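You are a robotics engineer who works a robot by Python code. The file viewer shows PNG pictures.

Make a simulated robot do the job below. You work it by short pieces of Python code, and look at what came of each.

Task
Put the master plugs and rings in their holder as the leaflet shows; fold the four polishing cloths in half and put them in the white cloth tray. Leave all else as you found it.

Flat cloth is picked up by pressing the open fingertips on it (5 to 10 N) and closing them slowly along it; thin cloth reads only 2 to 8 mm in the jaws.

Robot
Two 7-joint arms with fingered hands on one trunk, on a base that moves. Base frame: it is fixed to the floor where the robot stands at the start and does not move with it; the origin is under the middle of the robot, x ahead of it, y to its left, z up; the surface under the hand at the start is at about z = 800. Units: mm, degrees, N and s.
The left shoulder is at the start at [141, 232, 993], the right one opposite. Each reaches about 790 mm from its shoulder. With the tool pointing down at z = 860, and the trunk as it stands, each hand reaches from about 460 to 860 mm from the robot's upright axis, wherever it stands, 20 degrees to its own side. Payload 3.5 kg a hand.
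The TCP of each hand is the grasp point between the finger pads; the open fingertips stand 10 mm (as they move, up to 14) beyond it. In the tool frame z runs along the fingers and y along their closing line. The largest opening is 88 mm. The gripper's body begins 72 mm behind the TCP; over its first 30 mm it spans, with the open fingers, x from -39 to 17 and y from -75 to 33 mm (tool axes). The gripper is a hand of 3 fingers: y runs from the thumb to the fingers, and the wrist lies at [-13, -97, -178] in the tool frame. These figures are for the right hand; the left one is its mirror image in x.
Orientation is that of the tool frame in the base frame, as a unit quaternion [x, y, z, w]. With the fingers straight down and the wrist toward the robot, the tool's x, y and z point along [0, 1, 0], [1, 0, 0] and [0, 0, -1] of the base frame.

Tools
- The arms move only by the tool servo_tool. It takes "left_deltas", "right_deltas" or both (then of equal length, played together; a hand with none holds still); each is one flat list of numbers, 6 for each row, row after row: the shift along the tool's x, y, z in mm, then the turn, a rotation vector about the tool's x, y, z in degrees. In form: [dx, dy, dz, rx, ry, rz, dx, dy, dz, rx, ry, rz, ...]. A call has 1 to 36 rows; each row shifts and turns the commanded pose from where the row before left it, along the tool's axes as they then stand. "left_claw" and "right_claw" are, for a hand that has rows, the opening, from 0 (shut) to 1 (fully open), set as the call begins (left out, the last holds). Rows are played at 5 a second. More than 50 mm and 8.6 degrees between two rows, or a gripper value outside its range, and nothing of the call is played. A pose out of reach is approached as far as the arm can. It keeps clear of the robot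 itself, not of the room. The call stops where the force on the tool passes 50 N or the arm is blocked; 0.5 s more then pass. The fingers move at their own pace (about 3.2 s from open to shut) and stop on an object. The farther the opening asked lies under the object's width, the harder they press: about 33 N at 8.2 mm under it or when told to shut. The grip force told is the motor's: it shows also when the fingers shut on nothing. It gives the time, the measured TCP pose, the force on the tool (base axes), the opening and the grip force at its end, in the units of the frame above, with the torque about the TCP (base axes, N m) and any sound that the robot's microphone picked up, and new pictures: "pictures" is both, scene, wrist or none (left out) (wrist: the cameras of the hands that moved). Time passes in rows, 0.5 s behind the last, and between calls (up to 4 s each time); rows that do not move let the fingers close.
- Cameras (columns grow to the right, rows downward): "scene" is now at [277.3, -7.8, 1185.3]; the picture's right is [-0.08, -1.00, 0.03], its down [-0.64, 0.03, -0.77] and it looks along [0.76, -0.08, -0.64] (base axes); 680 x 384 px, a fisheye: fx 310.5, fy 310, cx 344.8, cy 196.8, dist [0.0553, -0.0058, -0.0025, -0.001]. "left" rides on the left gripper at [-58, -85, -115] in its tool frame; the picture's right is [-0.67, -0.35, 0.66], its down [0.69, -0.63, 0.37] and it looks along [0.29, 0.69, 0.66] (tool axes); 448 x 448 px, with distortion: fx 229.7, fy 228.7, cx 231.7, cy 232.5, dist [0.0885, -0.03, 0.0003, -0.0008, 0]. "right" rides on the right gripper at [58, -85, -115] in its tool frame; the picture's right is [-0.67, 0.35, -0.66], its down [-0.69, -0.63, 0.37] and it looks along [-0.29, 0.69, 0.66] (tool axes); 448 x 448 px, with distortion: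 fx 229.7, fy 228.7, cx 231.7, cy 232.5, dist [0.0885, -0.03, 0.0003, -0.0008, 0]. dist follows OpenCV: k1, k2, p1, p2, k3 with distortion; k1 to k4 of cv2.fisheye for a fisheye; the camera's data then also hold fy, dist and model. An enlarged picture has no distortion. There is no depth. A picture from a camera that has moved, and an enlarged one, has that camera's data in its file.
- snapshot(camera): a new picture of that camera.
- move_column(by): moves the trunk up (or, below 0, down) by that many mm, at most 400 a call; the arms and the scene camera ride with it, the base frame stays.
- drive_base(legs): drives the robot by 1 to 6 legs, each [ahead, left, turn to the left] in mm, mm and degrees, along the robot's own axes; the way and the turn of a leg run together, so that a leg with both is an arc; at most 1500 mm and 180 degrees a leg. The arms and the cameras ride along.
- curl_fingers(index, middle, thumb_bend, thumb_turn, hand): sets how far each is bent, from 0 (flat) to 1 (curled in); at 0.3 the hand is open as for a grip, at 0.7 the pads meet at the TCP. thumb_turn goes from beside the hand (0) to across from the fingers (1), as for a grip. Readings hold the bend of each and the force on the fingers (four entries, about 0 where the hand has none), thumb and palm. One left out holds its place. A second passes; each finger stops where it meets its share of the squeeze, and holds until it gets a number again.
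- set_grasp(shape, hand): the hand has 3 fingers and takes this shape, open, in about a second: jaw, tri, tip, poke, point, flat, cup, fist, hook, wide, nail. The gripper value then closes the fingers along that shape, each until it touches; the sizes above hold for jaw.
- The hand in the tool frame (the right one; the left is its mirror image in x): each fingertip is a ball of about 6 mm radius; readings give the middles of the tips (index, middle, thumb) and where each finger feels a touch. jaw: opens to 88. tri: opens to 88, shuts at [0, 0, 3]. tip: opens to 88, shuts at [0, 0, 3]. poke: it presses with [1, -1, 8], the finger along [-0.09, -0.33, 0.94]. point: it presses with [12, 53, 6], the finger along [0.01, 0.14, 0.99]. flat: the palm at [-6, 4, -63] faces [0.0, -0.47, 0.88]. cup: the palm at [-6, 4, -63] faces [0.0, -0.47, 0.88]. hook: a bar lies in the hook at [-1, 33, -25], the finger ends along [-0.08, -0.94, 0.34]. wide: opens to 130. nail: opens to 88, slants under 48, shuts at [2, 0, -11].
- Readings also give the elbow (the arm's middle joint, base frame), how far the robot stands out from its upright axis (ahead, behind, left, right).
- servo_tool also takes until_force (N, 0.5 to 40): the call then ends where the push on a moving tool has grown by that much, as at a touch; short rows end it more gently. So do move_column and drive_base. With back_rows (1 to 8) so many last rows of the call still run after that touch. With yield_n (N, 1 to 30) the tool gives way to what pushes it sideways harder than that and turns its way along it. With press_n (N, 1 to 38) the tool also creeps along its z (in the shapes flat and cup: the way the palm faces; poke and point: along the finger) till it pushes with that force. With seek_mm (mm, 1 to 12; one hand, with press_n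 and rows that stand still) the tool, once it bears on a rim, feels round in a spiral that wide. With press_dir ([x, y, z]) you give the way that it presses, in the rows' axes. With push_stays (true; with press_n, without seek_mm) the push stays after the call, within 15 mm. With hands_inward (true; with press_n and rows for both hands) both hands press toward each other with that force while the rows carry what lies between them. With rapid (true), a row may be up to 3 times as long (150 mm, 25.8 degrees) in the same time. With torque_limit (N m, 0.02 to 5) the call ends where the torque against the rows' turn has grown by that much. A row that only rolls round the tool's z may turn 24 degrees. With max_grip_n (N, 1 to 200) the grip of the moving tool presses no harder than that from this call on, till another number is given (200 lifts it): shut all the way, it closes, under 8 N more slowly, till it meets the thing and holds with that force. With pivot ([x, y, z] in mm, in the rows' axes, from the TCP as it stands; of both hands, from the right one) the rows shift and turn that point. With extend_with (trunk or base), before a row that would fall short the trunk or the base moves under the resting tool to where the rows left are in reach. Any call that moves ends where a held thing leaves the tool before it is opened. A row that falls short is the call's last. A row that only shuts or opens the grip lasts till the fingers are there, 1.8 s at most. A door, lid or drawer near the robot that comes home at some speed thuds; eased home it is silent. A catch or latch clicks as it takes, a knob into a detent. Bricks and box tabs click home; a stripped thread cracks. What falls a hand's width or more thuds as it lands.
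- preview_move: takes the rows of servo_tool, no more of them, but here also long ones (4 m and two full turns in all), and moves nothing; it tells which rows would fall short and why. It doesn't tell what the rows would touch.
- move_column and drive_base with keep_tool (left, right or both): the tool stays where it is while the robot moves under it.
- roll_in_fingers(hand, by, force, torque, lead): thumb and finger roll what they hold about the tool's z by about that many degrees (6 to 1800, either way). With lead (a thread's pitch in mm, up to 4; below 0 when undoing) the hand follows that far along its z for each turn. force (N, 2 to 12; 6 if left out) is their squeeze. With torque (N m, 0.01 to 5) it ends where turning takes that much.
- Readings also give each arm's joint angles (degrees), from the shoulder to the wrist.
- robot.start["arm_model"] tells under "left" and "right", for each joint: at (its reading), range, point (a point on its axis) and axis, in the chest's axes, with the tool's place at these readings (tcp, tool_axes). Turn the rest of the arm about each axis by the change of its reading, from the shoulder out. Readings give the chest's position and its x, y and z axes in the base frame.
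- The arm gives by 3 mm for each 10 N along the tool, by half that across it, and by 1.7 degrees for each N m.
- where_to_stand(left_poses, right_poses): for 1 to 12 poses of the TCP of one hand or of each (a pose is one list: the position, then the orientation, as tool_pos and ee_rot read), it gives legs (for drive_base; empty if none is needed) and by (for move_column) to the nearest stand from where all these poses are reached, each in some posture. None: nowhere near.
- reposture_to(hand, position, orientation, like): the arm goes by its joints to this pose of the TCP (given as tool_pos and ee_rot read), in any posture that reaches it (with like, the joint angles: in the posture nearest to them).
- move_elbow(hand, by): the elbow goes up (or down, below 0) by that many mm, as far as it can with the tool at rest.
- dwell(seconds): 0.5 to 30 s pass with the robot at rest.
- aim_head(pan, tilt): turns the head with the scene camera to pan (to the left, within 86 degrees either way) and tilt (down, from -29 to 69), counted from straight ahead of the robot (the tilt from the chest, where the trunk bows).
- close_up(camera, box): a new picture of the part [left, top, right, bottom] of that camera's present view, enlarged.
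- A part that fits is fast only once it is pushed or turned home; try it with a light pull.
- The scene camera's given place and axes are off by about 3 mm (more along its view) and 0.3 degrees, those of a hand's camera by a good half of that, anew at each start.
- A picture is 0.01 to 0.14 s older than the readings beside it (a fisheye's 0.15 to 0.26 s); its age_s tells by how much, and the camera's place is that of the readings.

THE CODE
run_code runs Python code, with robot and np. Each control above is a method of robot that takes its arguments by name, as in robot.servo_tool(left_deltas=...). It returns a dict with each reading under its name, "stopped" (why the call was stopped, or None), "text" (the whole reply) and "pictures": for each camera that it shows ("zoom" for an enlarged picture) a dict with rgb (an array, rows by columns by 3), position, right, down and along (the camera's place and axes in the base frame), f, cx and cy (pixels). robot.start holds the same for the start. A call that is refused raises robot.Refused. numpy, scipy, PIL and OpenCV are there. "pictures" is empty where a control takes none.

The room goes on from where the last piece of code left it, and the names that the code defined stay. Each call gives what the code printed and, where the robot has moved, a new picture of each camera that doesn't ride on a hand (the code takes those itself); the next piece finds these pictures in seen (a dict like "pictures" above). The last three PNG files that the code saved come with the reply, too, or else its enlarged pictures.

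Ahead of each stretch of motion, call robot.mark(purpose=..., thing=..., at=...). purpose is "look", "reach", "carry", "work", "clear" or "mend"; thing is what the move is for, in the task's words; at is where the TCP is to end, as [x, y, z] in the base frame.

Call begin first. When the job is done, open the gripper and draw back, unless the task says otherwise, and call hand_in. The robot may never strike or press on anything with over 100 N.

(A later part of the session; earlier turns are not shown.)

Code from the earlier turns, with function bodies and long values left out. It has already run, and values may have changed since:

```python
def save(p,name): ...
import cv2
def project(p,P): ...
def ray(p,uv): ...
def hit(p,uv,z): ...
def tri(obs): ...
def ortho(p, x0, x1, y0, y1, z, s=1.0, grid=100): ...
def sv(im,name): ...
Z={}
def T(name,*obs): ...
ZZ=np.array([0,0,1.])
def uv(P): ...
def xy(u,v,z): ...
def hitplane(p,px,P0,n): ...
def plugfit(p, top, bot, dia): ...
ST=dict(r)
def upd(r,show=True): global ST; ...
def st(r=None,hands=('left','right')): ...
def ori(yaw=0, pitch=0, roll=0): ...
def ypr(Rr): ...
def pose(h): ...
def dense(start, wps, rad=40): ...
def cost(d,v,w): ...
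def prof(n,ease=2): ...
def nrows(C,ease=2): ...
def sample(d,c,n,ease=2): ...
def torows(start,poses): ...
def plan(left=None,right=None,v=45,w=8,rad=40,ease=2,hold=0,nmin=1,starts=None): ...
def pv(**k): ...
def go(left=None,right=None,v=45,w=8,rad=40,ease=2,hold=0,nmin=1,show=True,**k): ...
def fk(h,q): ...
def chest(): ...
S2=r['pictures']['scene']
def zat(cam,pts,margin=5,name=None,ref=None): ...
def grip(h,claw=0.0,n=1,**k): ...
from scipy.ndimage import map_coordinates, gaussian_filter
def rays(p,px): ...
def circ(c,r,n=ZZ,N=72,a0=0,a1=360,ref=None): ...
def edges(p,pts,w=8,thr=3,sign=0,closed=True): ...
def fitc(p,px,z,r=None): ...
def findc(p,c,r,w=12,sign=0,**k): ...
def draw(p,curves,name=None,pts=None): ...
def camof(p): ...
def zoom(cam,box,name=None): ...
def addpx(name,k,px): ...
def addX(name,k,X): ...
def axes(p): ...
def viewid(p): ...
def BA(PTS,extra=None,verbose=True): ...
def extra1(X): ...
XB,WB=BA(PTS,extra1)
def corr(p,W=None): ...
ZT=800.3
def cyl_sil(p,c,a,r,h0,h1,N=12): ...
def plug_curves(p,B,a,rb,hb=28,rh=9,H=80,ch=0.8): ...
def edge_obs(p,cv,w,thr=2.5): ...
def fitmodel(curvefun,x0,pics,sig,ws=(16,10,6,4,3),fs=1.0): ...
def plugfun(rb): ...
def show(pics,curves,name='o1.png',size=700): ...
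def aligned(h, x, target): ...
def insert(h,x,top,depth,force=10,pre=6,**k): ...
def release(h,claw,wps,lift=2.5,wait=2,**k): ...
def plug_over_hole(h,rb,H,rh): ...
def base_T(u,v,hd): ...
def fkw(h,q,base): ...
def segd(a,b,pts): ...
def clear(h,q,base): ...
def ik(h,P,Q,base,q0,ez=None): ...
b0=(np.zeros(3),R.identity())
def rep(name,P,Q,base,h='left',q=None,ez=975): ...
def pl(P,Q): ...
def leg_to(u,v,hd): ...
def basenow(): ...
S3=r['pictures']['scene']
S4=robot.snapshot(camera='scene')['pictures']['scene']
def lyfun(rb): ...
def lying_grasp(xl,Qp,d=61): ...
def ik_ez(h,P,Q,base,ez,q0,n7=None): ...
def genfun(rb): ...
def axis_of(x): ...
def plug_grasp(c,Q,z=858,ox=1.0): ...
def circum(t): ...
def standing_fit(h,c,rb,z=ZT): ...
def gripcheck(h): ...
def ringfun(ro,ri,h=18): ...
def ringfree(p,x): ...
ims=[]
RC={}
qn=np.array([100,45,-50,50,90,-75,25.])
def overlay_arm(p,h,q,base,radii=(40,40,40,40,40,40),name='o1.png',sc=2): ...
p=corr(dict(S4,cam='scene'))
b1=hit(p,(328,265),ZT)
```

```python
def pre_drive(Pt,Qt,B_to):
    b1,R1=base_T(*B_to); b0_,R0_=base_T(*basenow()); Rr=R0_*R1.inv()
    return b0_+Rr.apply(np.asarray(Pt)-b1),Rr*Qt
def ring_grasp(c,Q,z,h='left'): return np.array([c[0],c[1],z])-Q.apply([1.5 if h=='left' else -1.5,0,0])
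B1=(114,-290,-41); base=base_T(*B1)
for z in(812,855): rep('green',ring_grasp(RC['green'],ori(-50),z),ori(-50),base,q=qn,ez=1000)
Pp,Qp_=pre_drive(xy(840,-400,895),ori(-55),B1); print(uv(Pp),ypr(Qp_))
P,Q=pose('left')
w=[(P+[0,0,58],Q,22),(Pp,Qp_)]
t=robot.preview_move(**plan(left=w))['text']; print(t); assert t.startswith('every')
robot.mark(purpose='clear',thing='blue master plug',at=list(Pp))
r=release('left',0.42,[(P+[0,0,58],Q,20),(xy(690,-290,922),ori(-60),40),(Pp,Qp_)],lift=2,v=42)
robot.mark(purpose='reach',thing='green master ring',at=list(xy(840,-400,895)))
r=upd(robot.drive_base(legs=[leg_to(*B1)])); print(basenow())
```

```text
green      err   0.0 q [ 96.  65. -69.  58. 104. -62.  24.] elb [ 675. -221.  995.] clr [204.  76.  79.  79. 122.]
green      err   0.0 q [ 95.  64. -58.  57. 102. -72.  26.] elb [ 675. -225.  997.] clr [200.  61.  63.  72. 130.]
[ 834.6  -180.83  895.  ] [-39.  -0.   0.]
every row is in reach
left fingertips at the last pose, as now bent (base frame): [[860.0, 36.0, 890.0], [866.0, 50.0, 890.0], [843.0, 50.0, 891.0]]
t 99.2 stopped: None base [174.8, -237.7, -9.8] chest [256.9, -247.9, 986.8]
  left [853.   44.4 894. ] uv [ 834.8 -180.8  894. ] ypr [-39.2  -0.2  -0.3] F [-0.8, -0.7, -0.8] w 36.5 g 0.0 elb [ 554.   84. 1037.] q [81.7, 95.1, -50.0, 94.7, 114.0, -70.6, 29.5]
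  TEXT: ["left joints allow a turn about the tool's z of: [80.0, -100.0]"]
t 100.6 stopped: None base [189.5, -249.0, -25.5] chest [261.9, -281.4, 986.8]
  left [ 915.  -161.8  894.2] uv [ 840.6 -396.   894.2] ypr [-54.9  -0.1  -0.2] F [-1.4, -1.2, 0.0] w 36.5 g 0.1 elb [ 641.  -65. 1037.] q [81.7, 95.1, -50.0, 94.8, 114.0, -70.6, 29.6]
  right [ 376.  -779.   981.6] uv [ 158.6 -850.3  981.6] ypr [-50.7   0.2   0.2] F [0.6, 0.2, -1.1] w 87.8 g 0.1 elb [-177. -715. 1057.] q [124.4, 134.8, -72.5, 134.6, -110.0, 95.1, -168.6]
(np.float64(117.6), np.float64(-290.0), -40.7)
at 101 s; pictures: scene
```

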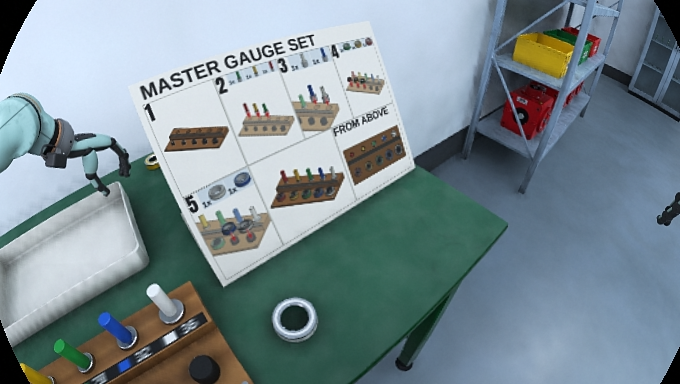

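```python
RI={'red':10,'yellow':12,'green':14,'blue':16,'white':18}
def ringfun(ri,bottom=True):
    ro=ri+11
    def f(p,x):
        a=np.array([np.radians(x[3]),np.radians(x[4]),1.]); a/=np.linalg.norm(a); c=np.array(x[:3]); _,d=cyl_sil(p,c,a,ro,0,1)
        cv=[circ(c,ri+4,a,48),circ(c,ri+6.82,a,48),circ(c-a*1,ro,a,24,-85,85,d),circ(c-a*1.5,ri-0.2,a,24,100,260,d)]
        if bottom: cv.append(circ(c-a*16.9,ro,a,24,-70,70,d))
        return cv
    return f
def stripe_center(p,c,ri,n):
    # coarse search: best match of the coloured stripe
    im=gaussian_filter(p['rgb'].astype(float),(1,1,0)); best=None
    for dx in np.arange(-9,9.1,.75):
        for dy in np.arange(-9,9.1,.75):
            cc=c+[dx,dy,0]; v=[]
            for rr in(ri+2.6,ri+5.4,ri+8.4):
                q=project(p,circ(cc,rr,N=24)); v.append(np.stack([map_coordinates(im[...,k],[q[:,1],q[:,0]],order=1) for k in range(3)],1))
            s=np.median(np.linalg.norm(v[1]-(v[0]+v[2])/2,axis=1)-np.linalg.norm(v[0]-v[2],axis=1))
            if best is None or s>best[0]: best=(s,cc)
    return best[1]
def ring_fit(cam,n,c,name='o1.png'):
    ri=RI[n]; c=np.array(c,float); p=corr(zat(cam,circ(c,ri+22),4))
    c=stripe_center(p,c,ri,n)
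    x,q=fitmodel(ringfun(ri),list(c)+[0,0],[p],[2,2,.05,.05,.05],ws=(5,4,3)); print(n,x,q,uv(x[:3])); show([p],lambda p:ringfun(ri)(p,x),name,500); return x[:3]
c=ring_fit('left','green',RC['green'],'o2.png')
assert np.linalg.norm(c-RC['green'])<8
Qr=ori(-50); G=ring_grasp(c,Qr,812.3)
w=[(G+xy(-8,12,72),Qr,30),(G+[0,0,32],Qr)]
t=robot.preview_move(**plan(left=w+[(G,Qr)]))['text']; print(t); assert t.startswith('every')
robot.mark(purpose='reach',thing='green master ring',at=list(G))
r=go(left=w,v=32,hold=1,left_claw=0.76)
c=ring_fit('left','green',c)
```

```text
green [1022.75 -266.75  818.3    -0.     -0.  ] (167, 167) [ 917.03 -525.57  818.3 ]
every row is in reach
left fingertips at the last pose, as now bent (base frame): [[1039.0, -286.0, 809.0], [1047.0, -274.0, 809.0], [1002.0, -253.0, 809.0]]
t 102.7 stopped: None base [189.4, -248.9, -25.4] chest [262.0, -282.5, 986.7]
  left [1021.7 -268.4  844.3] uv [ 915.6 -526.9  844.3] ypr [-49.9  -0.1   0.1] F [-0.6, -0.3, 0.0] w 66.7 g 0.1 elb [ 678. -223.  984.] q [92.7, 62.5, -53.7, 58.1, 98.8, -73.3, 27.2]
  TEXT: ["left joints allow a turn about the tool's z of: [30.0, -80.0]"]
green [1022.6  -267.02  818.29    0.     -0.  ] (156, 149) [ 916.81 -525.8   818.29]
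at 103 s; pictures: scene, o2.png, o1.png
```

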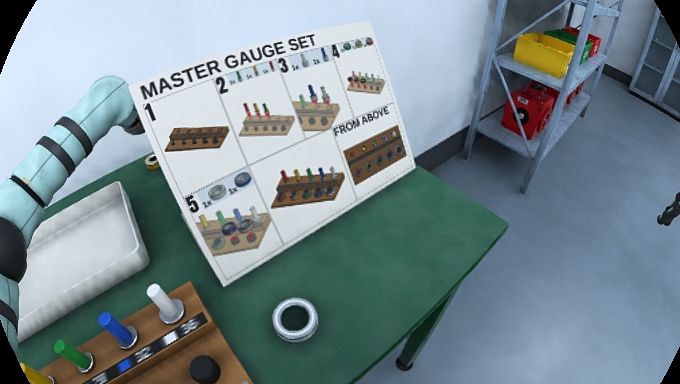

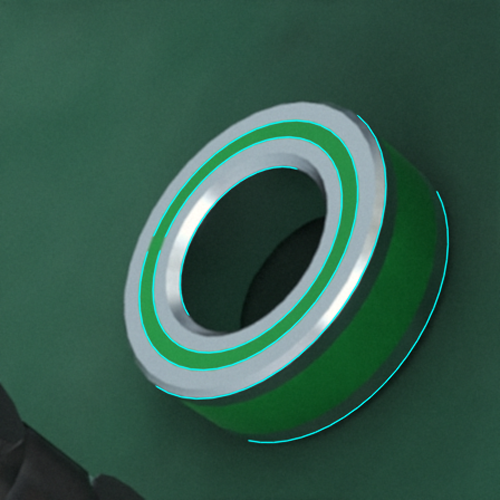

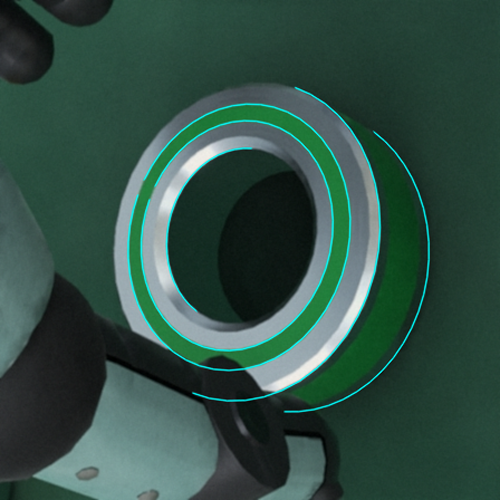

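```python
G=ring_grasp(c,Qr,813.0)
r=go(left=[(G,Qr)],v=18,ease=1); print(ST['left_fingertips'],ST['left_finger forces'])
r=grip('left',0.0,n=1,max_grip_n=15); print(circum(ST['left_fingertips']))
P,Q=pose('left'); p=corr(zat('left',circ(c,40),4))
x,q=fitmodel(ringfun(14),list(c)+[0,0],[p],[2,2,1,2,2],ws=(8,5,4,3)); print(x,q,Q.inv().apply(x[:3]-P)); show([p],lambda p:ringfun(14)(p,x))
```

```text
t 103.6 stopped: None base [189.4, -249.0, -25.4] chest [262.1, -282.3, 986.7]
  left [1022.4 -267.7  813. ] uv [ 916.4 -526.4  813. ] ypr [-49.9  -0.1   0.1] F [0.6, -0.7, 0.9] w 66.7 g 0.1 elb [ 678. -221.  969.] q [89.4, 61.7, -53.6, 58.4, 96.5, -69.3, 26.2]
  TEXT: ["left joints allow a turn about the tool's z of: [30.0, -80.0]"]
[[-5.0, 39.0, 2.1], [9.9, 38.8, 3.0], [0.1, -40.5, 2.6]] [0.0, 0.1, 0.1, 0.0, 0.0, 0.1]
t 105.5 stopped: None base [189.4, -248.9, -25.4] chest [262.1, -282.5, 986.7]
  left [1022.4 -268.   813. ] uv [ 916.4 -526.7  813. ] ypr [-49.9   0.1   0.1] F [0.9, -1.4, 0.9] w 40.6 g 14.9 elb [ 678. -221.  969.] q [89.4, 61.7, -53.6, 58.4, 96.5, -69.3, 26.2]
  TEXT: ["left joints allow a turn about the tool's z of: [30.0, -80.0]"]
  tips [[-5.3, 25.7, 2.9], [10.4, 26.2, 2.3], [-0.2, -27.3, 2.2]] ff [9.0, 5.5, 0.0, 0.1, 14.0, 0.0]
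(array([ 3.38, -0.21]), np.float64(27.32610301279152))
[1022.53 -266.81  817.75   -0.09    0.05] (136, 125) [ 1.06 -0.57 -4.75]
at 105 s; pictures: scene, o1.png
```

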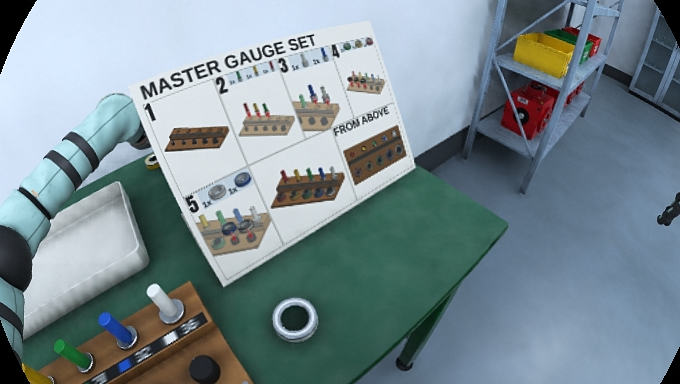

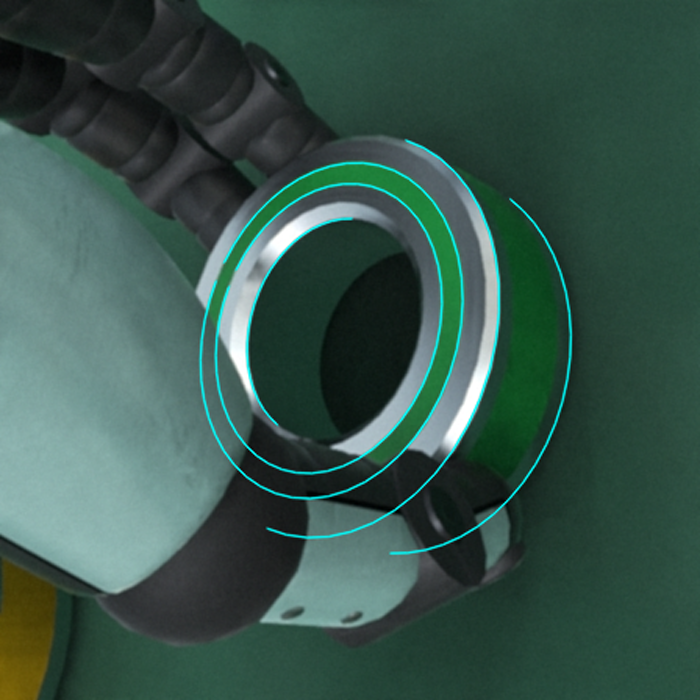

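```python
PEG={n:xy(495.2+0.2*i,-111.4-71.7*i,831) for i,n in enumerate(('red','yellow','green','blue','white'))}
for B_ in[(0,-150,-30),(10,-200,-22),(0,-250,-15),(20,-100,-35)]:
    base=base_T(*B_); print(B_,np.round(uv(fkw('left',qn,base)[2][1])))
    for yw in(-45,-60,-75):
        rep('%d'%yw,PEG['green']-[0,0,10],ori(yw),base,q=np.array([80,80,-45,125,105,-75,50.]),ez=1000)
```

```text
(0, -150, -30) [238. -18. 989.]
-45        err   0.0 q [ 86.  79. -57. 141.  86. -92.  99.] elb [517. 101. 999.] clr [540. 341. 232. 316. 194.]
-60        err   0.0 q [ 81.  82. -53. 138.  87. -77.  74.] elb [507. 122. 999.] clr [552. 340. 230. 330. 192.]
-75        err   0.0 q [ 78.  84. -50. 134.  95. -67.  48.] elb [501. 133. 999.] clr [556. 333. 228. 339. 193.]
(10, -200, -22) [228. -36. 989.]
-45        err   0.0 q [ 88.  76. -59. 141.  86. -89.  94.] elb [495. 106. 998.] clr [542. 341. 232. 316. 194.]
-60        err   0.0 q [ 84.  79. -56. 138.  88. -75.  68.] elb [484. 125. 998.] clr [550. 340. 230. 330. 192.]
-75        err   0.0 q [ 83.  81. -54. 134.  97. -66.  42.] elb [478. 133. 998.] clr [552. 333. 228. 339. 193.]
(0, -250, -15) [196. -61. 989.]
-45        err   0.0 q [ 88.  76. -59. 138.  86. -82.  82.] elb [444. 113. 998.] clr [551. 341. 232. 316. 194.]
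-60        err   0.0 q [ 86.  78. -57. 135.  91. -70.  57.] elb [434. 126. 998.] clr [555. 340. 230. 330. 192.]
-75        err   0.0 q [ 85.  79. -57. 130. 103. -64.  31.] elb [432. 129. 998.] clr [555. 333. 228. 339. 193.]
(20, -100, -35) [269.  11. 989.]
-45        err   0.0 q [ 89.  75. -60. 141.  88. -99. 111.] elb [563.  82. 999.] clr [520. 341. 232. 316. 194.]
-60        err   0.0 q [ 85.  79. -56. 140.  86. -84.  86.] elb [555. 109. 999.] clr [542. 340. 230. 330. 192.]
-75        err   0.0 q [ 81.  82. -53. 136.  91. -71.  60.] elb [549. 126. 998.] clr [552. 333. 228. 339. 193.]
at 105 s; pictures: none, as the robot has not moved
```

```python
def peg_hover(h,n,Qh,dz=6):
    # ring bottom dz above the peg's top; ring top is about 5 mm above the TCP
    return ring_grasp(PEG[n],Qh,831+dz+18-5,h)
def ring_over_peg(h,n):
    P,Q=pose(h); ri=RI[n]; c=P+Q.apply([1.2 if h=='left' else -1.2,-0.4,-5]); G=PEG[n]
    a=corr(zat(h,np.vstack([circ(c,ri+20),circ(G-[0,0,23],ri+6)]),4)); b=corr(zat('scene',np.vstack([circ(c,ri+20),circ(G-[0,0,23],ri+6)]),3))
    x,q=fitmodel(ringfun(ri),list(c)+[0,0],[a],[2,2,1,2,2],ws=(12,8,5,4,3)); print('ring',x,q,'in tool',Q.inv().apply(x[:3]-P))
    return a,b,x
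Qh=ori(-60); Ph=peg_hover('left','green',Qh)
robot.mark(purpose='carry',thing='green master ring',at=list(Ph-[0,0,29]))
P,Q=pose('left')
r=go(left=[(P+xy(-5,8,62),Q,30),(xy(850,-420,910),ori(-60),40),(xy(770,-385,922),ori(-68))],v=40)
r=upd(robot.drive_base(legs=[leg_to(-15,-230,-20)])); print(basenow())
w=[([Ph[0],Ph[1],922],Qh,22),(Ph,Qh)]
t=robot.preview_move(**plan(left=w+[(Ph-[0,0,30],Qh)]))['text']; print(t)
Z['s5']=zat('scene',[PEG['red']+xy(-30,30,-25),PEG['white']+xy(-30,-30,-25),PEG['white']+xy(30,-30,10),PEG['red']+xy(30,30,10)],3,'z1.png')
Z['l5']=zat('left',circ(PEG['green']-[0,0,10],40),3,'z2.png')
```

```text
t 107.8 stopped: None base [189.4, -249.0, -25.4] chest [261.8, -281.8, 986.3]
  left [ 843.4 -168.5  921.8] uv [ 769.7 -383.7  921.8] ypr [-67.8   0.1  -0.1] F [-1.7, -0.6, -2.0] w 40.2 g 14.9 elb [ 615.  -32. 1061.] q [77.2, 104.4, -43.1, 107.1, 125.7, -69.7, 20.5]
  TEXT: ["left joints allow a turn about the tool's z of: [60.0, -100.0]"]
t 109.9 stopped: None base [49.6, -225.7, -5.2] chest [127.9, -230.5, 986.2]
  left [633.3  79.2 921.2] uv [631.9 -89.6 921.2] ypr [-47.4  -0.   -0.3] F [-0.5, -1.6, -2.5] w 40.0 g 15.4 elb [ 363.  185. 1061.] q [77.3, 104.2, -43.2, 106.9, 125.9, -69.8, 20.4]
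  right [ 409.6 -656.5  980.9] uv [ 223.1 -740.9  980.9] ypr [-30.2   0.1   0.1] F [0.3, 1.8, -0.5] w 87.8 g 0.0 elb [-138. -732. 1057.] q [124.4, 134.8, -72.4, 134.5, -110.1, 95.2, -168.7]
(np.float64(-11.3), np.float64(-230.8), -20.4)
every row is in reach
left fingertips at the last pose, as now bent (base frame): [[558.0, -139.0, 817.0], [569.0, -128.0, 817.0], [524.0, -97.0, 818.0]]
at 110 s; pictures: scene, z1.png, z2.png
```

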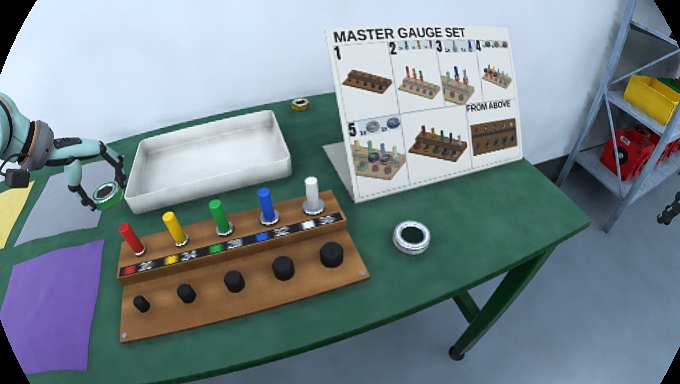

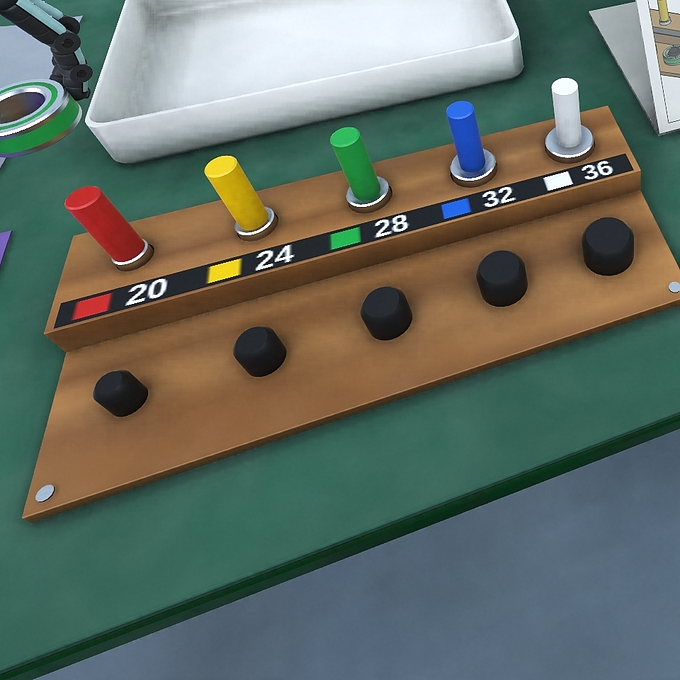

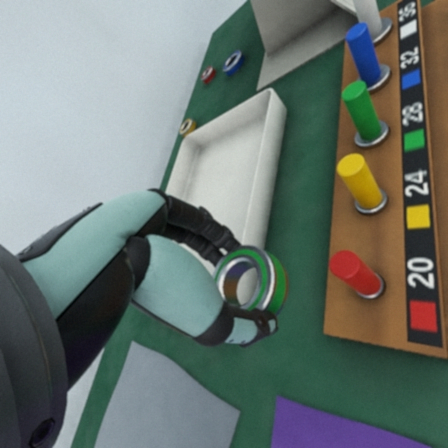

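```python
def pegfree(p,x):
    c=np.array([x[0],x[1],808.3]); rp,rt,hh,ht=x[2:6]; s,d=cyl_sil(p,c,ZZ,rp,2,hh-ht-1,8)
    return s+[circ(c,rp,ZZ,30,-80,80,d),circ(c+ZZ*hh,rt,ZZ,30,120,240,d),circ(c+ZZ*hh,rt,ZZ,30,-90,90,d)]
ims=[]
for n in('red','green','white'):
    p=corr(zat('scene',np.vstack([circ(PEG[n]-[0,0,23],RI[n]+8),circ(PEG[n],RI[n]+8)]),2))
    p['rgb']=(255*(p['rgb']/255.)**0.55).astype(np.uint8)
    x,q=fitmodel(pegfree,[PEG[n][0]+.6,PEG[n][1]-1.5,RI[n]-.5,RI[n]-3,23,6],[p],[3,3,1,2,2,.01],ws=(24,16,10,6,4,3)); print(n,x,q,x[:2]-PEG[n][:2])
    ims.append(cv2.resize(draw(p,pegfree(p,x)),(470,470)))
sv(np.hstack(ims),'o2.png')
r=go(left=w,v=36,hold=2)
a,b,xr=ring_over_peg('left','green')
show([a,b],lambda p:ringfun(14)(p,xr)+pegfree(p,[PEG['green'][0],PEG['green'][1],13.5,11,23,6]))
```

```text
red [508.48  20.35   9.29   6.36  21.89   6.  ] (96, 95) [ 1.39 -1.98]
green [ 546.33 -117.77   13.23   10.34   21.91    6.  ] (102, 98) [ 1.26 -1.82]
white [ 584.09 -255.78   17.12   14.29   22.      6.  ] (96, 95) [ 1.04 -1.56]
t 112.3 stopped: None base [49.8, -225.7, -5.2] chest [127.7, -231.1, 986.3]
  left [ 543.3 -117.5  850.3] uv [ 493.5 -255.8  850.3] ypr [-60.2  -0.3  -0. ] F [-1.5, -2.0, -1.0] w 40.0 g 14.9 elb [ 443.  121. 1001.] q [82.6, 81.5, -47.2, 134.4, 98.6, -76.5, 59.1]
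  TEXT: ["left joints allow a turn about the tool's z of: [90.0, -70.0]"]
ring [ 543.45 -116.09  854.93   -0.42   -0.37] (131, 117) in tool [ 1.1  -0.91 -4.63]
at 112 s; pictures: scene, o2.png, o1.png
```

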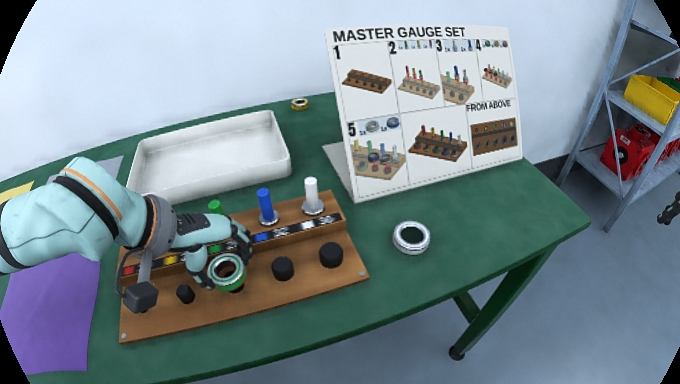

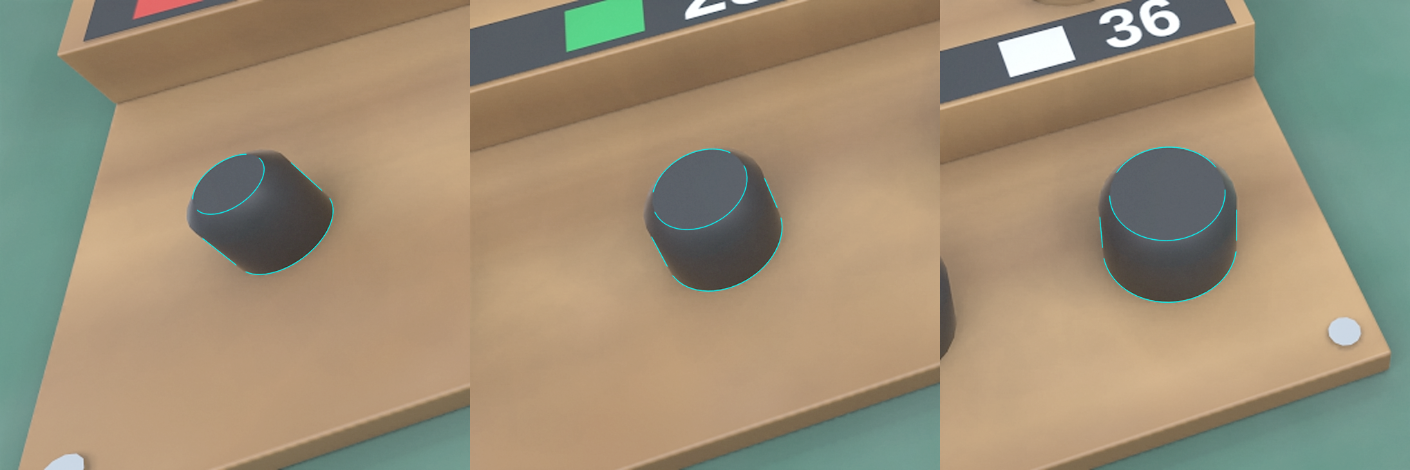

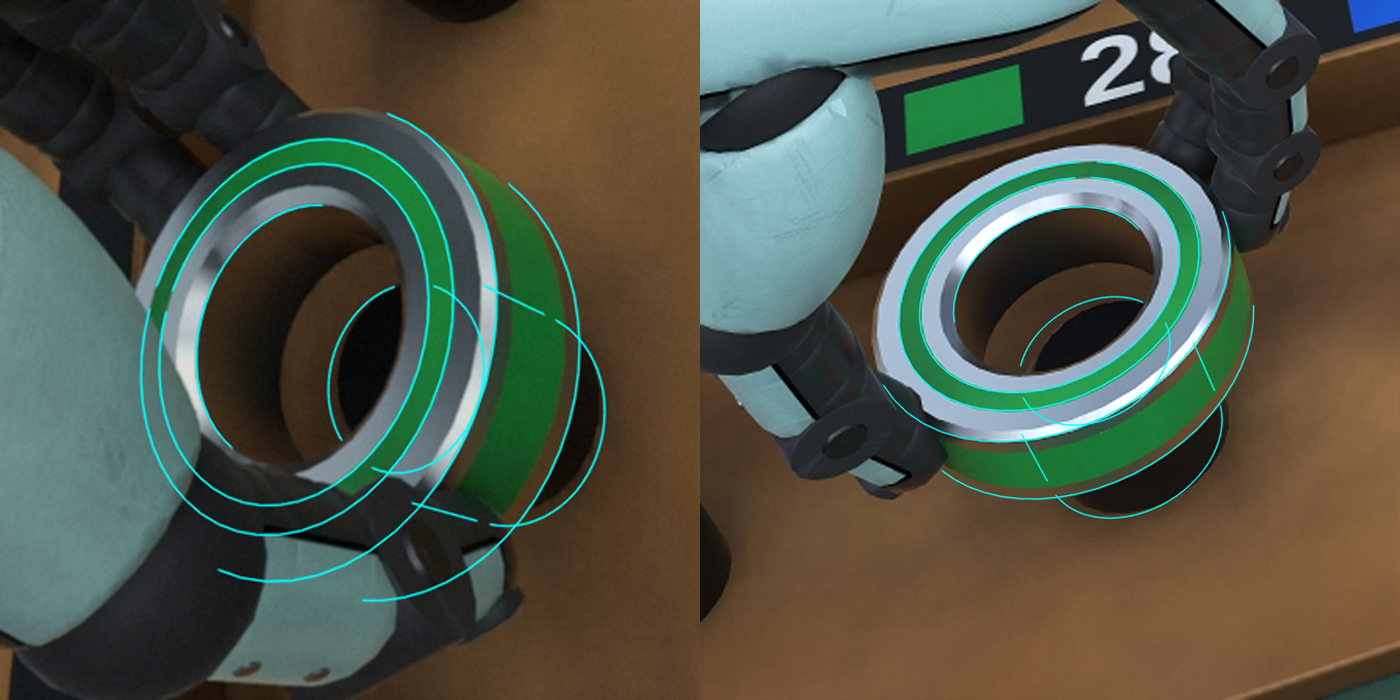

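```python
for n in PEG: PEG[n]=PEG[n]+[1.0,-1.6,-0.7]
print(PEG['green'])
def ring_down(h,n,x,c=None):
    c=PEG[n] if c is None else c
    r=insert(h,x,[c[0],c[1],830.3+18],24,pre=2,force=8)
    zat('scene',np.vstack([circ(c-[0,0,22],48),circ(c+[0,0,10],48)]),3,'z1.png'); return r
r=ring_down('left','green',xr)
```

```text
[ 546.07 -117.55  830.3 ]
t 114.4 stopped: None base [49.8, -225.7, -5.2] chest [127.5, -230.9, 986.3]
  left [ 546.1 -119.3  820.9] uv [ 495.7 -258.3  820.9] ypr [-60.2   0.1  -0.4] F [-1.0, 1.5, 1.9] w 40.0 g 15.1 elb [444. 121. 983.] q [78.1, 79.8, -48.5, 134.3, 91.9, -73.6, 58.8]
  TEXT: ["left joints allow a turn about the tool's z of: [100.0, -70.0]"]
aim xy [ 545.88 -118.98] depth reached 22.775711114499927
at 114 s; pictures: scene, z1.png
```

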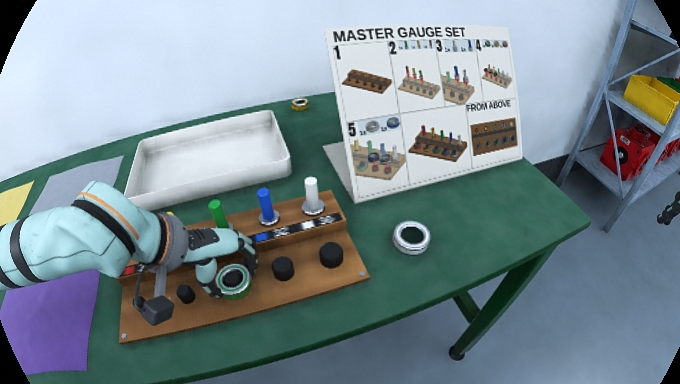

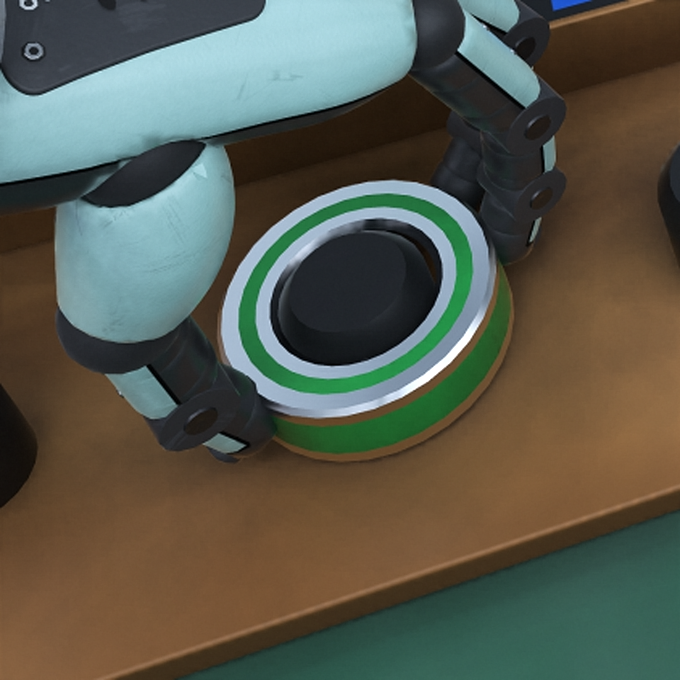

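```python
B1=(122,-318,-45); base=base_T(*B1)
for z in(812,870): rep('yellow',ring_grasp(RC['yellow'],ori(-40),z),ori(-40),base,q=qn,ez=1000)
Pp,Qp_=pre_drive(xy(790,-370,922),ori(-55),B1); print(uv(Pp),ypr(Qp_))
P,Q=pose('left')
w=[(P+[0,0,101],Q,25),(Pp,Qp_)]
t=robot.preview_move(**plan(left=w))['text']; print(t); assert t.startswith('every')
robot.mark(purpose='clear',thing='green master ring',at=list(Pp))
r=release('left',0.62,w,lift=1.5,wait=1,v=42)
robot.mark(purpose='reach',thing='yellow master ring',at=list(xy(790,-370,922)))
r=upd(robot.drive_base(legs=[leg_to(*B1)])); print(basenow())
```

```text
yellow     err   0.0 q [ 90.  73. -65.  48. 109. -62.  17.] elb [ 689. -240.  993.] clr [184. 123. 145. 143. 200.]
yellow     err   0.0 q [ 90.  71. -48.  46. 102. -76.  21.] elb [ 689. -248.  999.] clr [176. 110. 134. 130. 209.]
[617.92  -0.1  922.  ] [-30.4  -0.    0. ]
every row is in reach
left fingertips at the last pose, as now bent (base frame): [[619.0, 151.0, 918.0], [623.0, 166.0, 918.0], [568.0, 170.0, 919.0]]
t 117.5 stopped: None base [49.8, -225.7, -5.2] chest [127.0, -230.5, 986.6]
  left [595.1 163.  922.4] uv [617.    1.3 922.4] ypr [-30.4   0.   -0.2] F [-0.1, -0.4, 0.6] w 54.3 g 0.1 elb [ 288.  206. 1107.] q [76.9, 122.2, -53.5, 111.3, 126.6, -58.2, 21.7]
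  TEXT: ["left joints allow a turn about the tool's z of: [50.0, -80.0]"]
t 119.7 stopped: None base [198.9, -272.1, -29.2] chest [265.6, -309.2, 986.7]
  left [ 852.8 -139.6  922.9] uv [ 786.4 -358.3  922.9] ypr [-54.3  -0.    0. ] F [-0.1, -0.5, 0.4] w 54.5 g 0.1 elb [ 569.  -38. 1107.] q [76.9, 122.2, -53.5, 111.5, 126.5, -58.2, 21.8]
  right [ 350.5 -812.9  981.7] uv [ 125.1 -876.4  981.7] ypr [-54.1   0.2   0.2] F [1.4, 1.3, -0.9] w 87.8 g 0.0 elb [-200. -722. 1057.] q [124.4, 134.8, -72.4, 134.5, -110.1, 95.1, -168.6]
(np.float64(120.6), np.float64(-314.7), -44.4)
at 120 s; pictures: scene
```

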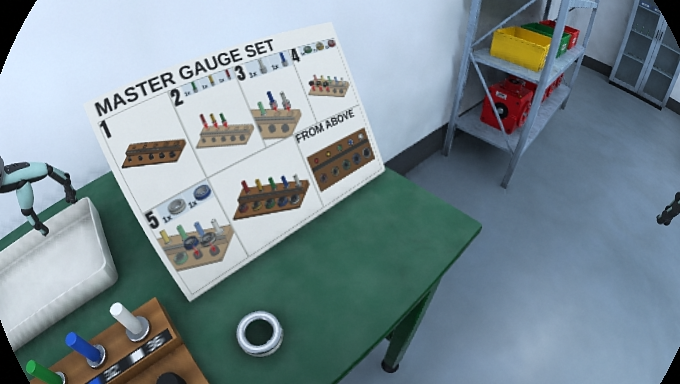

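```python
def pick_ring(n,Qr,via,claw,z=813.0,hov=32,h='left',v=36):
    G=ring_grasp(RC[n],Qr,z,h); w=list(via)+[(G+[0,0,hov],Qr)]
    t=robot.preview_move(**plan(**{h:w+[(G,Qr)]}))['text']; print(t.split('\n')[0]); assert t.startswith('every')
    robot.mark(purpose='reach',thing=n+' master ring',at=list(G))
    r=go(**{h:w,h+'_claw':claw},v=v,hold=1); assert not r['stopped']
    c=ring_fit(h,n,RC[n],'o2.png'); assert np.linalg.norm(c-RC[n])<6
    G=ring_grasp(c,Qr,z,h)
    r=go(**{h:[(G,Qr)]},v=18,ease=1); assert not r['stopped']
    r=grip(h,0.0,n=1,max_grip_n=15)
    P,Q=pose(h); p=corr(zat(h,circ(c,RI[n]+26),4))
    x,q=fitmodel(ringfun(RI[n]),list(c)+[0,0],[p],[2,2,1,2,2],ws=(8,5,4,3)); print(x,q,'in tool',Q.inv().apply(x[:3]-P)); show([p],lambda p:ringfun(RI[n])(p,x),size=500)
Qr=ori(-42)
pick_ring('yellow',Qr,[(ring_grasp(RC['yellow'],Qr,880)+xy(-12,10,0),Qr,30)],0.68)
```

```text
every row is in reach
t 122.2 stopped: None base [198.8, -272.1, -29.2] chest [266.8, -310.1, 986.5]
  left [1085.7 -202.9  844.3] uv [ 994.5 -480.5  844.3] ypr [-42.3  -0.3   0. ] F [-1.0, 0.3, 0.9] w 59.1 g 0.2 elb [ 683. -258.  988.] q [90.8, 66.7, -48.9, 39.6, 102.3, -73.1, 13.7]
  TEXT: ["left joints allow a turn about the tool's z of: [10.0, -70.0]"]
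yellow [1085.43 -200.47  818.3    -0.     -0.  ] (158, 148) [ 994.9  -478.04  818.3 ]
t 123.3 stopped: None base [198.8, -272.1, -29.2] chest [266.7, -309.9, 986.6]
  left [1084.6 -201.2  813.5] uv [ 993.9 -478.5  813.5] ypr [-41.7   0.2   0.1] F [-1.3, 0.2, 0.2] w 59.1 g 0.1 elb [ 684. -249.  973.] q [86.3, 67.0, -48.7, 42.5, 100.6, -68.3, 14.2]
  TEXT: ["left joints allow a turn about the tool's z of: [10.0, -70.0]"]
t 125.0 stopped: None base [198.8, -272.1, -29.2] chest [266.7, -310.1, 986.5]
  left [1084.6 -201.5  813.6] uv [ 993.8 -478.8  813.6] ypr [-41.7   0.3   0.1] F [-1.4, -0.3, 0.2] w 35.9 g 14.9 elb [ 684. -249.  973.] q [86.3, 67.0, -48.7, 42.5, 100.6, -68.3, 14.2]
  TEXT: ["left joints allow a turn about the tool's z of: [10.0, -70.0]"]
  tips [[-4.8, 24.1, 2.6], [10.2, 23.7, 2.4], [-0.5, -26.4, 3.1]] ff [8.4, 5.1, 0.1, 0.1, 13.4, 0.0]
[1085.29 -199.77  817.84   -0.16    0.07] (134, 119) in tool [ 1.86 -0.13 -4.24]
at 125 s; pictures: scene, o2.png, o1.png
```

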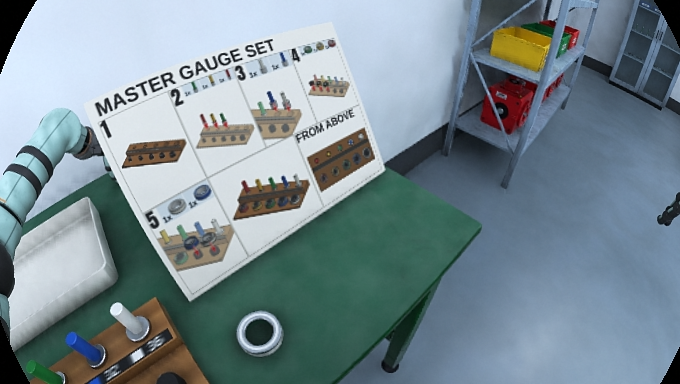

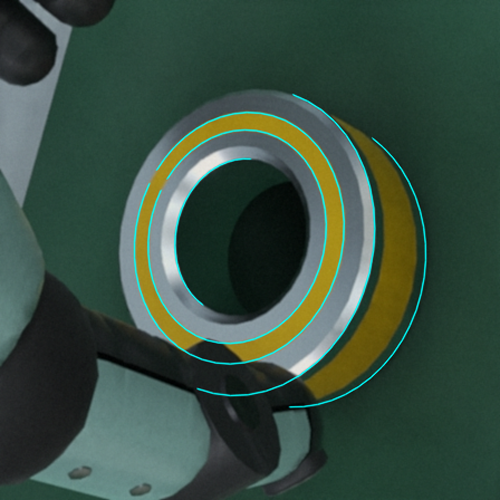

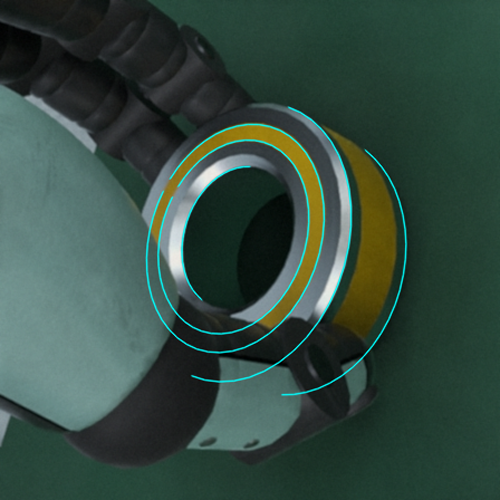

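```python
def ring_to_peg(n,out,B,Qh,h='left',v=40):
    Ph=peg_hover(h,n,Qh,dz=5)
    robot.mark(purpose='carry',thing=n+' master ring',at=list(Ph-[0,0,27]))
    t=robot.preview_move(**plan(**{h:out}))['text']; print(t.split('\n')[0]); assert t.startswith('every')
    r=go(**{h:out},v=v); assert not r['stopped']
    r=upd(robot.drive_base(legs=[leg_to(*B)]),False); print(basenow(),r['stopped']); st(r,[h]); assert not r['stopped']
    w=[([Ph[0],Ph[1],918],Qh,22),(Ph,Qh)]
    t=robot.preview_move(**plan(**{h:w+[(Ph-[0,0,30],Qh)]}))['text']; print(t.split('\n')[0]); assert t.startswith('every')
    r=go(**{h:w},v=38,hold=2); assert not r['stopped']
    a,b,xr=ring_over_peg(h,n)
    show([a,b],lambda p:ringfun(RI[n])(p,xr)+pegfree(p,[PEG[n][0],PEG[n][1],RI[n]-.7,RI[n]-3.7,22,6]))
    return xr
P,Q=pose('left')
xr=ring_to_peg('yellow',[(P+xy(-12,10,66),Q,30),(xy(780,-385,920),ori(-66))],(-35,-205,-20),ori(-56))
print(xr[:3]-PEG['yellow'])
```

```text
every row is in reach
t 127.6 stopped: None base [198.8, -272.1, -29.2] chest [266.1, -309.3, 986.8]
  left [ 853.4 -166.4  919.1] uv [ 779.9 -384.3  919.1] ypr [-66.   -0.1  -0.1] F [-0.1, -0.3, -1.1] w 35.4 g 15.3 elb [ 587.  -52. 1099.] q [69.5, 117.6, -45.0, 108.0, 133.5, -59.8, 9.2]
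  TEXT: ["left joints allow a turn about the tool's z of: [50.0, -90.0]"]
(np.float64(-35.8), np.float64(-204.4), -19.1) None
t 129.9 stopped: None base [19.0, -206.6, -3.9] chest [96.6, -212.6, 986.8]
  left [568.4 165.4 919. ] uv [591.9  10.6 919. ] ypr [-41.   -0.3  -0.2] F [-0.7, 0.0, -2.1] w 35.4 g 14.7 elb [ 276.  231. 1098.] q [69.5, 117.4, -44.9, 107.9, 133.6, -60.1, 9.4]
every row is in reach
t 132.5 stopped: None base [19.2, -206.6, -3.9] chest [96.6, -213.1, 986.9]
  left [525.4 -50.4 848.8] uv [ 493.8 -186.4  848.8] ypr [-56.2   0.3   0. ] F [-0.3, -0.1, -0.3] w 35.4 g 14.8 elb [ 386.  182. 1001.] q [73.0, 87.2, -39.4, 132.0, 100.4, -73.0, 51.5]
  TEXT: ["left joints allow a turn about the tool's z of: [90.0, -80.0]"]
ring [526.03 -48.76 853.02  -0.37  -0.37] (130, 116) in tool [ 1.65 -0.58 -4.23]
[-1.04 -0.36 22.72]
at 132 s; pictures: scene, o1.png
```

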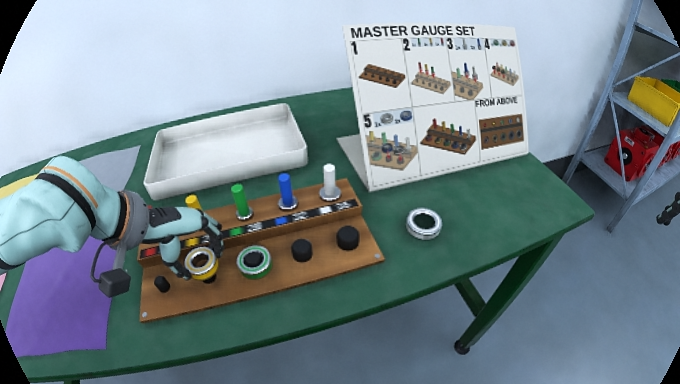

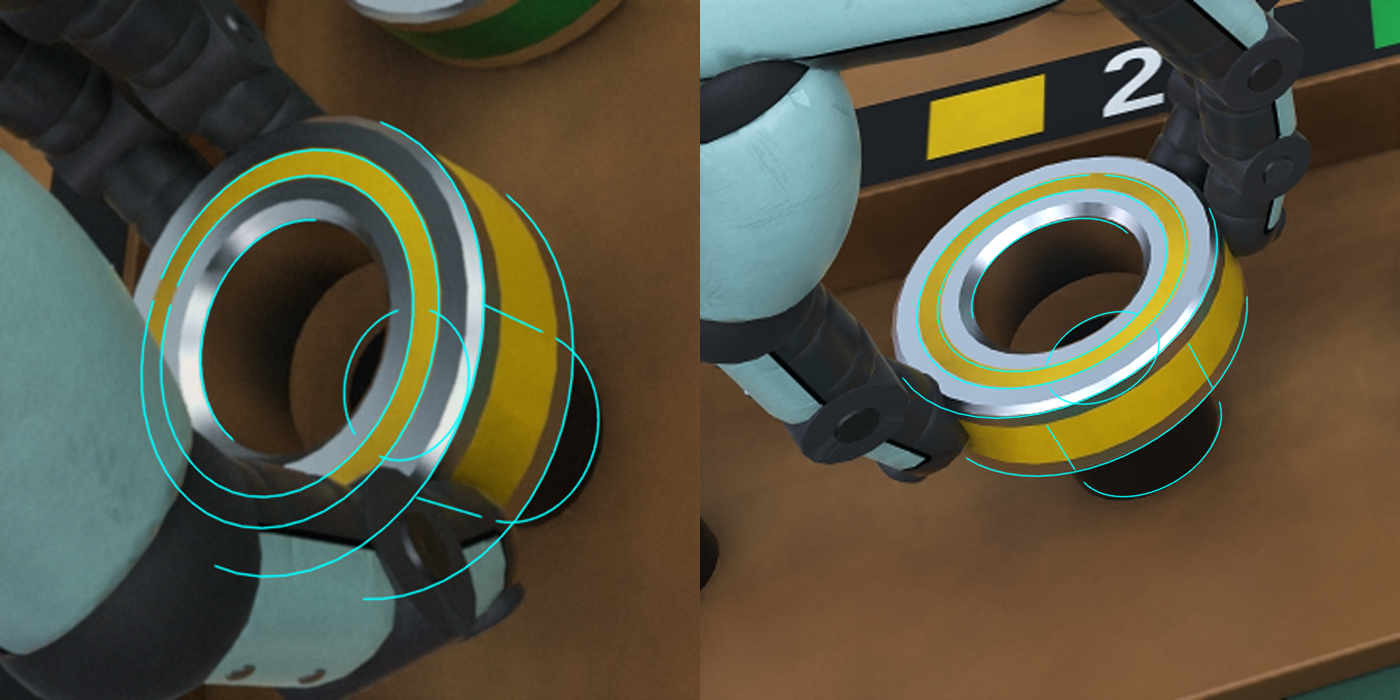

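```python
r=ring_down('left','yellow',xr,PEG['yellow']+[-0.3,-0.3,0])
LEAF=np.array([xy(602+150*s,v,801+260*s) for s in np.linspace(0,1,31) for v in list(np.linspace(-479,-640,17))+[-700,-800]]+[xy(u,v,z) for u,z in[(775,805),(740,850),(710,900)] for v in np.linspace(-500,-860,10)])
def clear(h,q,base):
    P,M,pts=fkw(h,q,base); s=1 if h=='right' else -1
    cam=P+M@np.array([62*s,-92,-122]); palm=P+M@np.array([-10*s,-20,-85]); kn=P+M@np.array([0,40,-45])
    return np.round([segd(pts[1],pts[3],LEAF)-45,segd(pts[3],pts[5],LEAF)-42,segd(pts[5],palm,LEAF)-45,segd(cam,cam+1,LEAF)-30,segd(kn,P,LEAF)-25])
for B_ in[(128,-400,-52),(128,-440,-52),(128,-480,-52),(128,-520,-52)]:
    base=base_T(*B_); print(B_,np.round(uv(fkw('left',qn,base)[2][1])))
    for yw,pt in((-45,0),(-55,0),(-55,4),(-65,4)):
        for z in(813,840):
            rep('%d %d %d'%(yw,pt,z),ring_grasp(RC['red'],ori(yw,pt),z),ori(yw,pt),base,q=qn,ez=985)
```

```text
t 134.5 stopped: None base [19.2, -206.6, -3.9] chest [96.3, -213.0, 987.0]
  left [526.2 -50.1 821.4] uv [ 494.7 -186.3  821.4] ypr [-56.2  -0.1  -0.3] F [-0.9, 0.6, 0.9] w 35.2 g 15.3 elb [387. 183. 987.] q [69.4, 85.7, -40.8, 132.0, 95.1, -70.6, 51.2]
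  TEXT: ["left joints allow a turn about the tool's z of: [100.0, -70.0]"]
aim xy [526.12 -50.37] depth reached 22.690706109106827
(128, -400, -52) [ 399. -367.  989.]
-45 0 813  err   0.0 q [ 84.  74. -54.  51. 103. -65.  21.] elb [ 701. -377.  982.] clr [ 57.  24. 131. 124. 177.]
-45 0 840  err   0.0 q [ 84.  74. -47.  50. 100. -72.  23.] elb [ 701. -380.  984.] clr [ 54.  19. 122. 120. 180.]
-55 0 813  err   0.0 q [ 84.  73. -53.  45. 112. -67.   4.] elb [ 701. -385.  981.] clr [ 49.  24. 144. 128. 177.]
-55 0 840  err   0.0 q [ 85.  72. -45.  44. 108. -74.   6.] elb [ 700. -389.  983.] clr [ 45.  19. 136. 124. 180.]
-55 4 813  err   0.0 q [ 81.  76. -54.  51. 112. -60.   4.] elb [ 701. -365.  981.] clr [ 69.  37. 141. 121. 177.]
-55 4 840  err   0.0 q [ 81.  75. -46.  50. 109. -66.   6.] elb [ 701. -368.  983.] clr [ 67.  32. 131. 124. 180.]
-65 4 813  err   0.0 q [ 83.  73. -52.  42. 123. -66. -14.] elb [ 701. -382.  977.] clr [ 52.  33. 157. 129. 177.]
-65 4 840  err   0.0 q [ 83.  72. -44.  41. 117. -72. -10.] elb [ 701. -385.  981.] clr [ 49.  28. 149. 132. 180.]
(128, -440, -52) [ 399. -407.  989.]
-45 0 813  err   0.0 q [ 77.  81. -49.  58. 104. -65.  21.] elb [ 700. -378.  984.] clr [ 56.  23. 131. 124. 177.]
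-45 0 840  err   0.0 q [ 77.  80. -43.  57. 103. -71.  22.] elb [ 700. -381.  985.] clr [ 54.  18. 122. 120. 180.]
-55 0 813  err   0.0 q [ 78.  79. -49.  52. 114. -66.   4.] elb [ 701. -385.  982.] clr [ 49.  24. 144. 128. 177.]
-55 0 840  err   0.0 q [ 78.  78. -42.  51. 111. -73.   6.] elb [ 701. -389.  984.] clr [ 46.  20. 136. 124. 180.]
-55 4 813  err   0.0 q [ 74.  82. -49.  57. 114. -59.   3.] elb [ 699. -368.  982.] clr [ 66.  34. 141. 121. 177.]
-55 4 840  err   0.0 q [ 74.  81. -42.  57. 111. -66.   5.] elb [ 699. -370.  984.] clr [ 64.  30. 131. 124. 180.]
-65 4 813  err   0.0 q [ 76.  79. -49.  49. 125. -65. -14.] elb [ 700. -382.  979.] clr [ 52.  32. 157. 129. 177.]
-65 4 840  err   0.0 q [ 77.  79. -41.  48. 121. -71. -10.] elb [ 701. -385.  982.] clr [ 49.  28. 149. 132. 180.]
(128, -480, -52) [ 399. -447.  989.]
-45 0 813  err   0.0 q [ 68.  86. -42.  63. 107. -64.  19.] elb [ 695. -383.  985.] clr [ 51.  17. 131. 124. 177.]
-45 0 840  err   0.0 q [ 68.  85. -36.  62. 106. -71.  20.] elb [ 695. -386.  986.] clr [ 48.  13. 122. 120. 180.]
-55 0 813  err   0.0 q [ 69.  84. -42.  57. 116. -66.   2.] elb [ 696. -391.  983.] clr [ 43.  19. 144. 128. 177.]
-55 0 840  err   0.0 q [ 70.  84. -36.  56. 114. -73.   5.] elb [ 697. -394.  985.] clr [ 41.  15. 136. 124. 180.]
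-55 4 813  err   0.0 q [ 65.  87. -41.  61. 117. -59.   0.] elb [ 693. -375.  983.] clr [ 59.  28. 141. 121. 177.]
-55 4 840  err   0.0 q [ 65.  86. -35.  61. 115. -66.   3.] elb [ 694. -377.  985.] clr [ 57.  24. 131. 124. 180.]
-65 4 813  err   0.0 q [ 68.  84. -42.  53. 128. -65. -16.] elb [ 696. -389.  980.] clr [ 45.  26. 157. 129. 177.]
-65 4 840  err   0.0 q [ 69.  84. -36.  53. 125. -71. -12.] elb [ 696. -391.  983.] clr [ 43.  22. 149. 132. 180.]
(128, -520, -52) [ 399. -487.  989.]
-45 0 813  err   0.0 q [ 57.  90. -33.  65. 110. -64.  15.] elb [ 687. -393.  987.] clr [ 43.   9. 131. 124. 177.]
-45 0 840  err   0.0 q [ 57.  89. -27.  65. 109. -70.  18.] elb [ 688. -395.  988.] clr [ 40.   5. 122. 120. 180.]
-55 0 813  err   0.0 q [ 59.  89. -35.  60. 120. -66.  -1.] elb [ 690. -401.  985.] clr [ 35.  10. 144. 128. 177.]
-55 0 840  err   0.0 q [ 60.  88. -28.  59. 117. -73.   2.] elb [ 690. -403.  986.] clr [ 32.   6. 136. 124. 180.]
-55 4 813  err   0.0 q [ 53.  90. -31.  63. 120. -59.  -3.] elb [ 685. -386.  985.] clr [ 49.  18. 141. 121. 177.]
-55 4 840  err   0.0 q [ 53.  90. -25.  63. 118. -66.   0.] elb [ 686. -388.  986.] clr [ 48.  15. 131. 124. 180.]
-65 4 813  err   0.0 q [ 59.  88. -35.  56. 132. -66. -19.] elb [ 689. -400.  982.] clr [ 35.  16. 157. 129. 177.]
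-65 4 840  err   0.0 q [ 59.  88. -28.  55. 128. -72. -15.] elb [ 690. -402.  984.] clr [ 33.  13. 149. 132. 180.]
at 135 s; pictures: scene, z1.png
```

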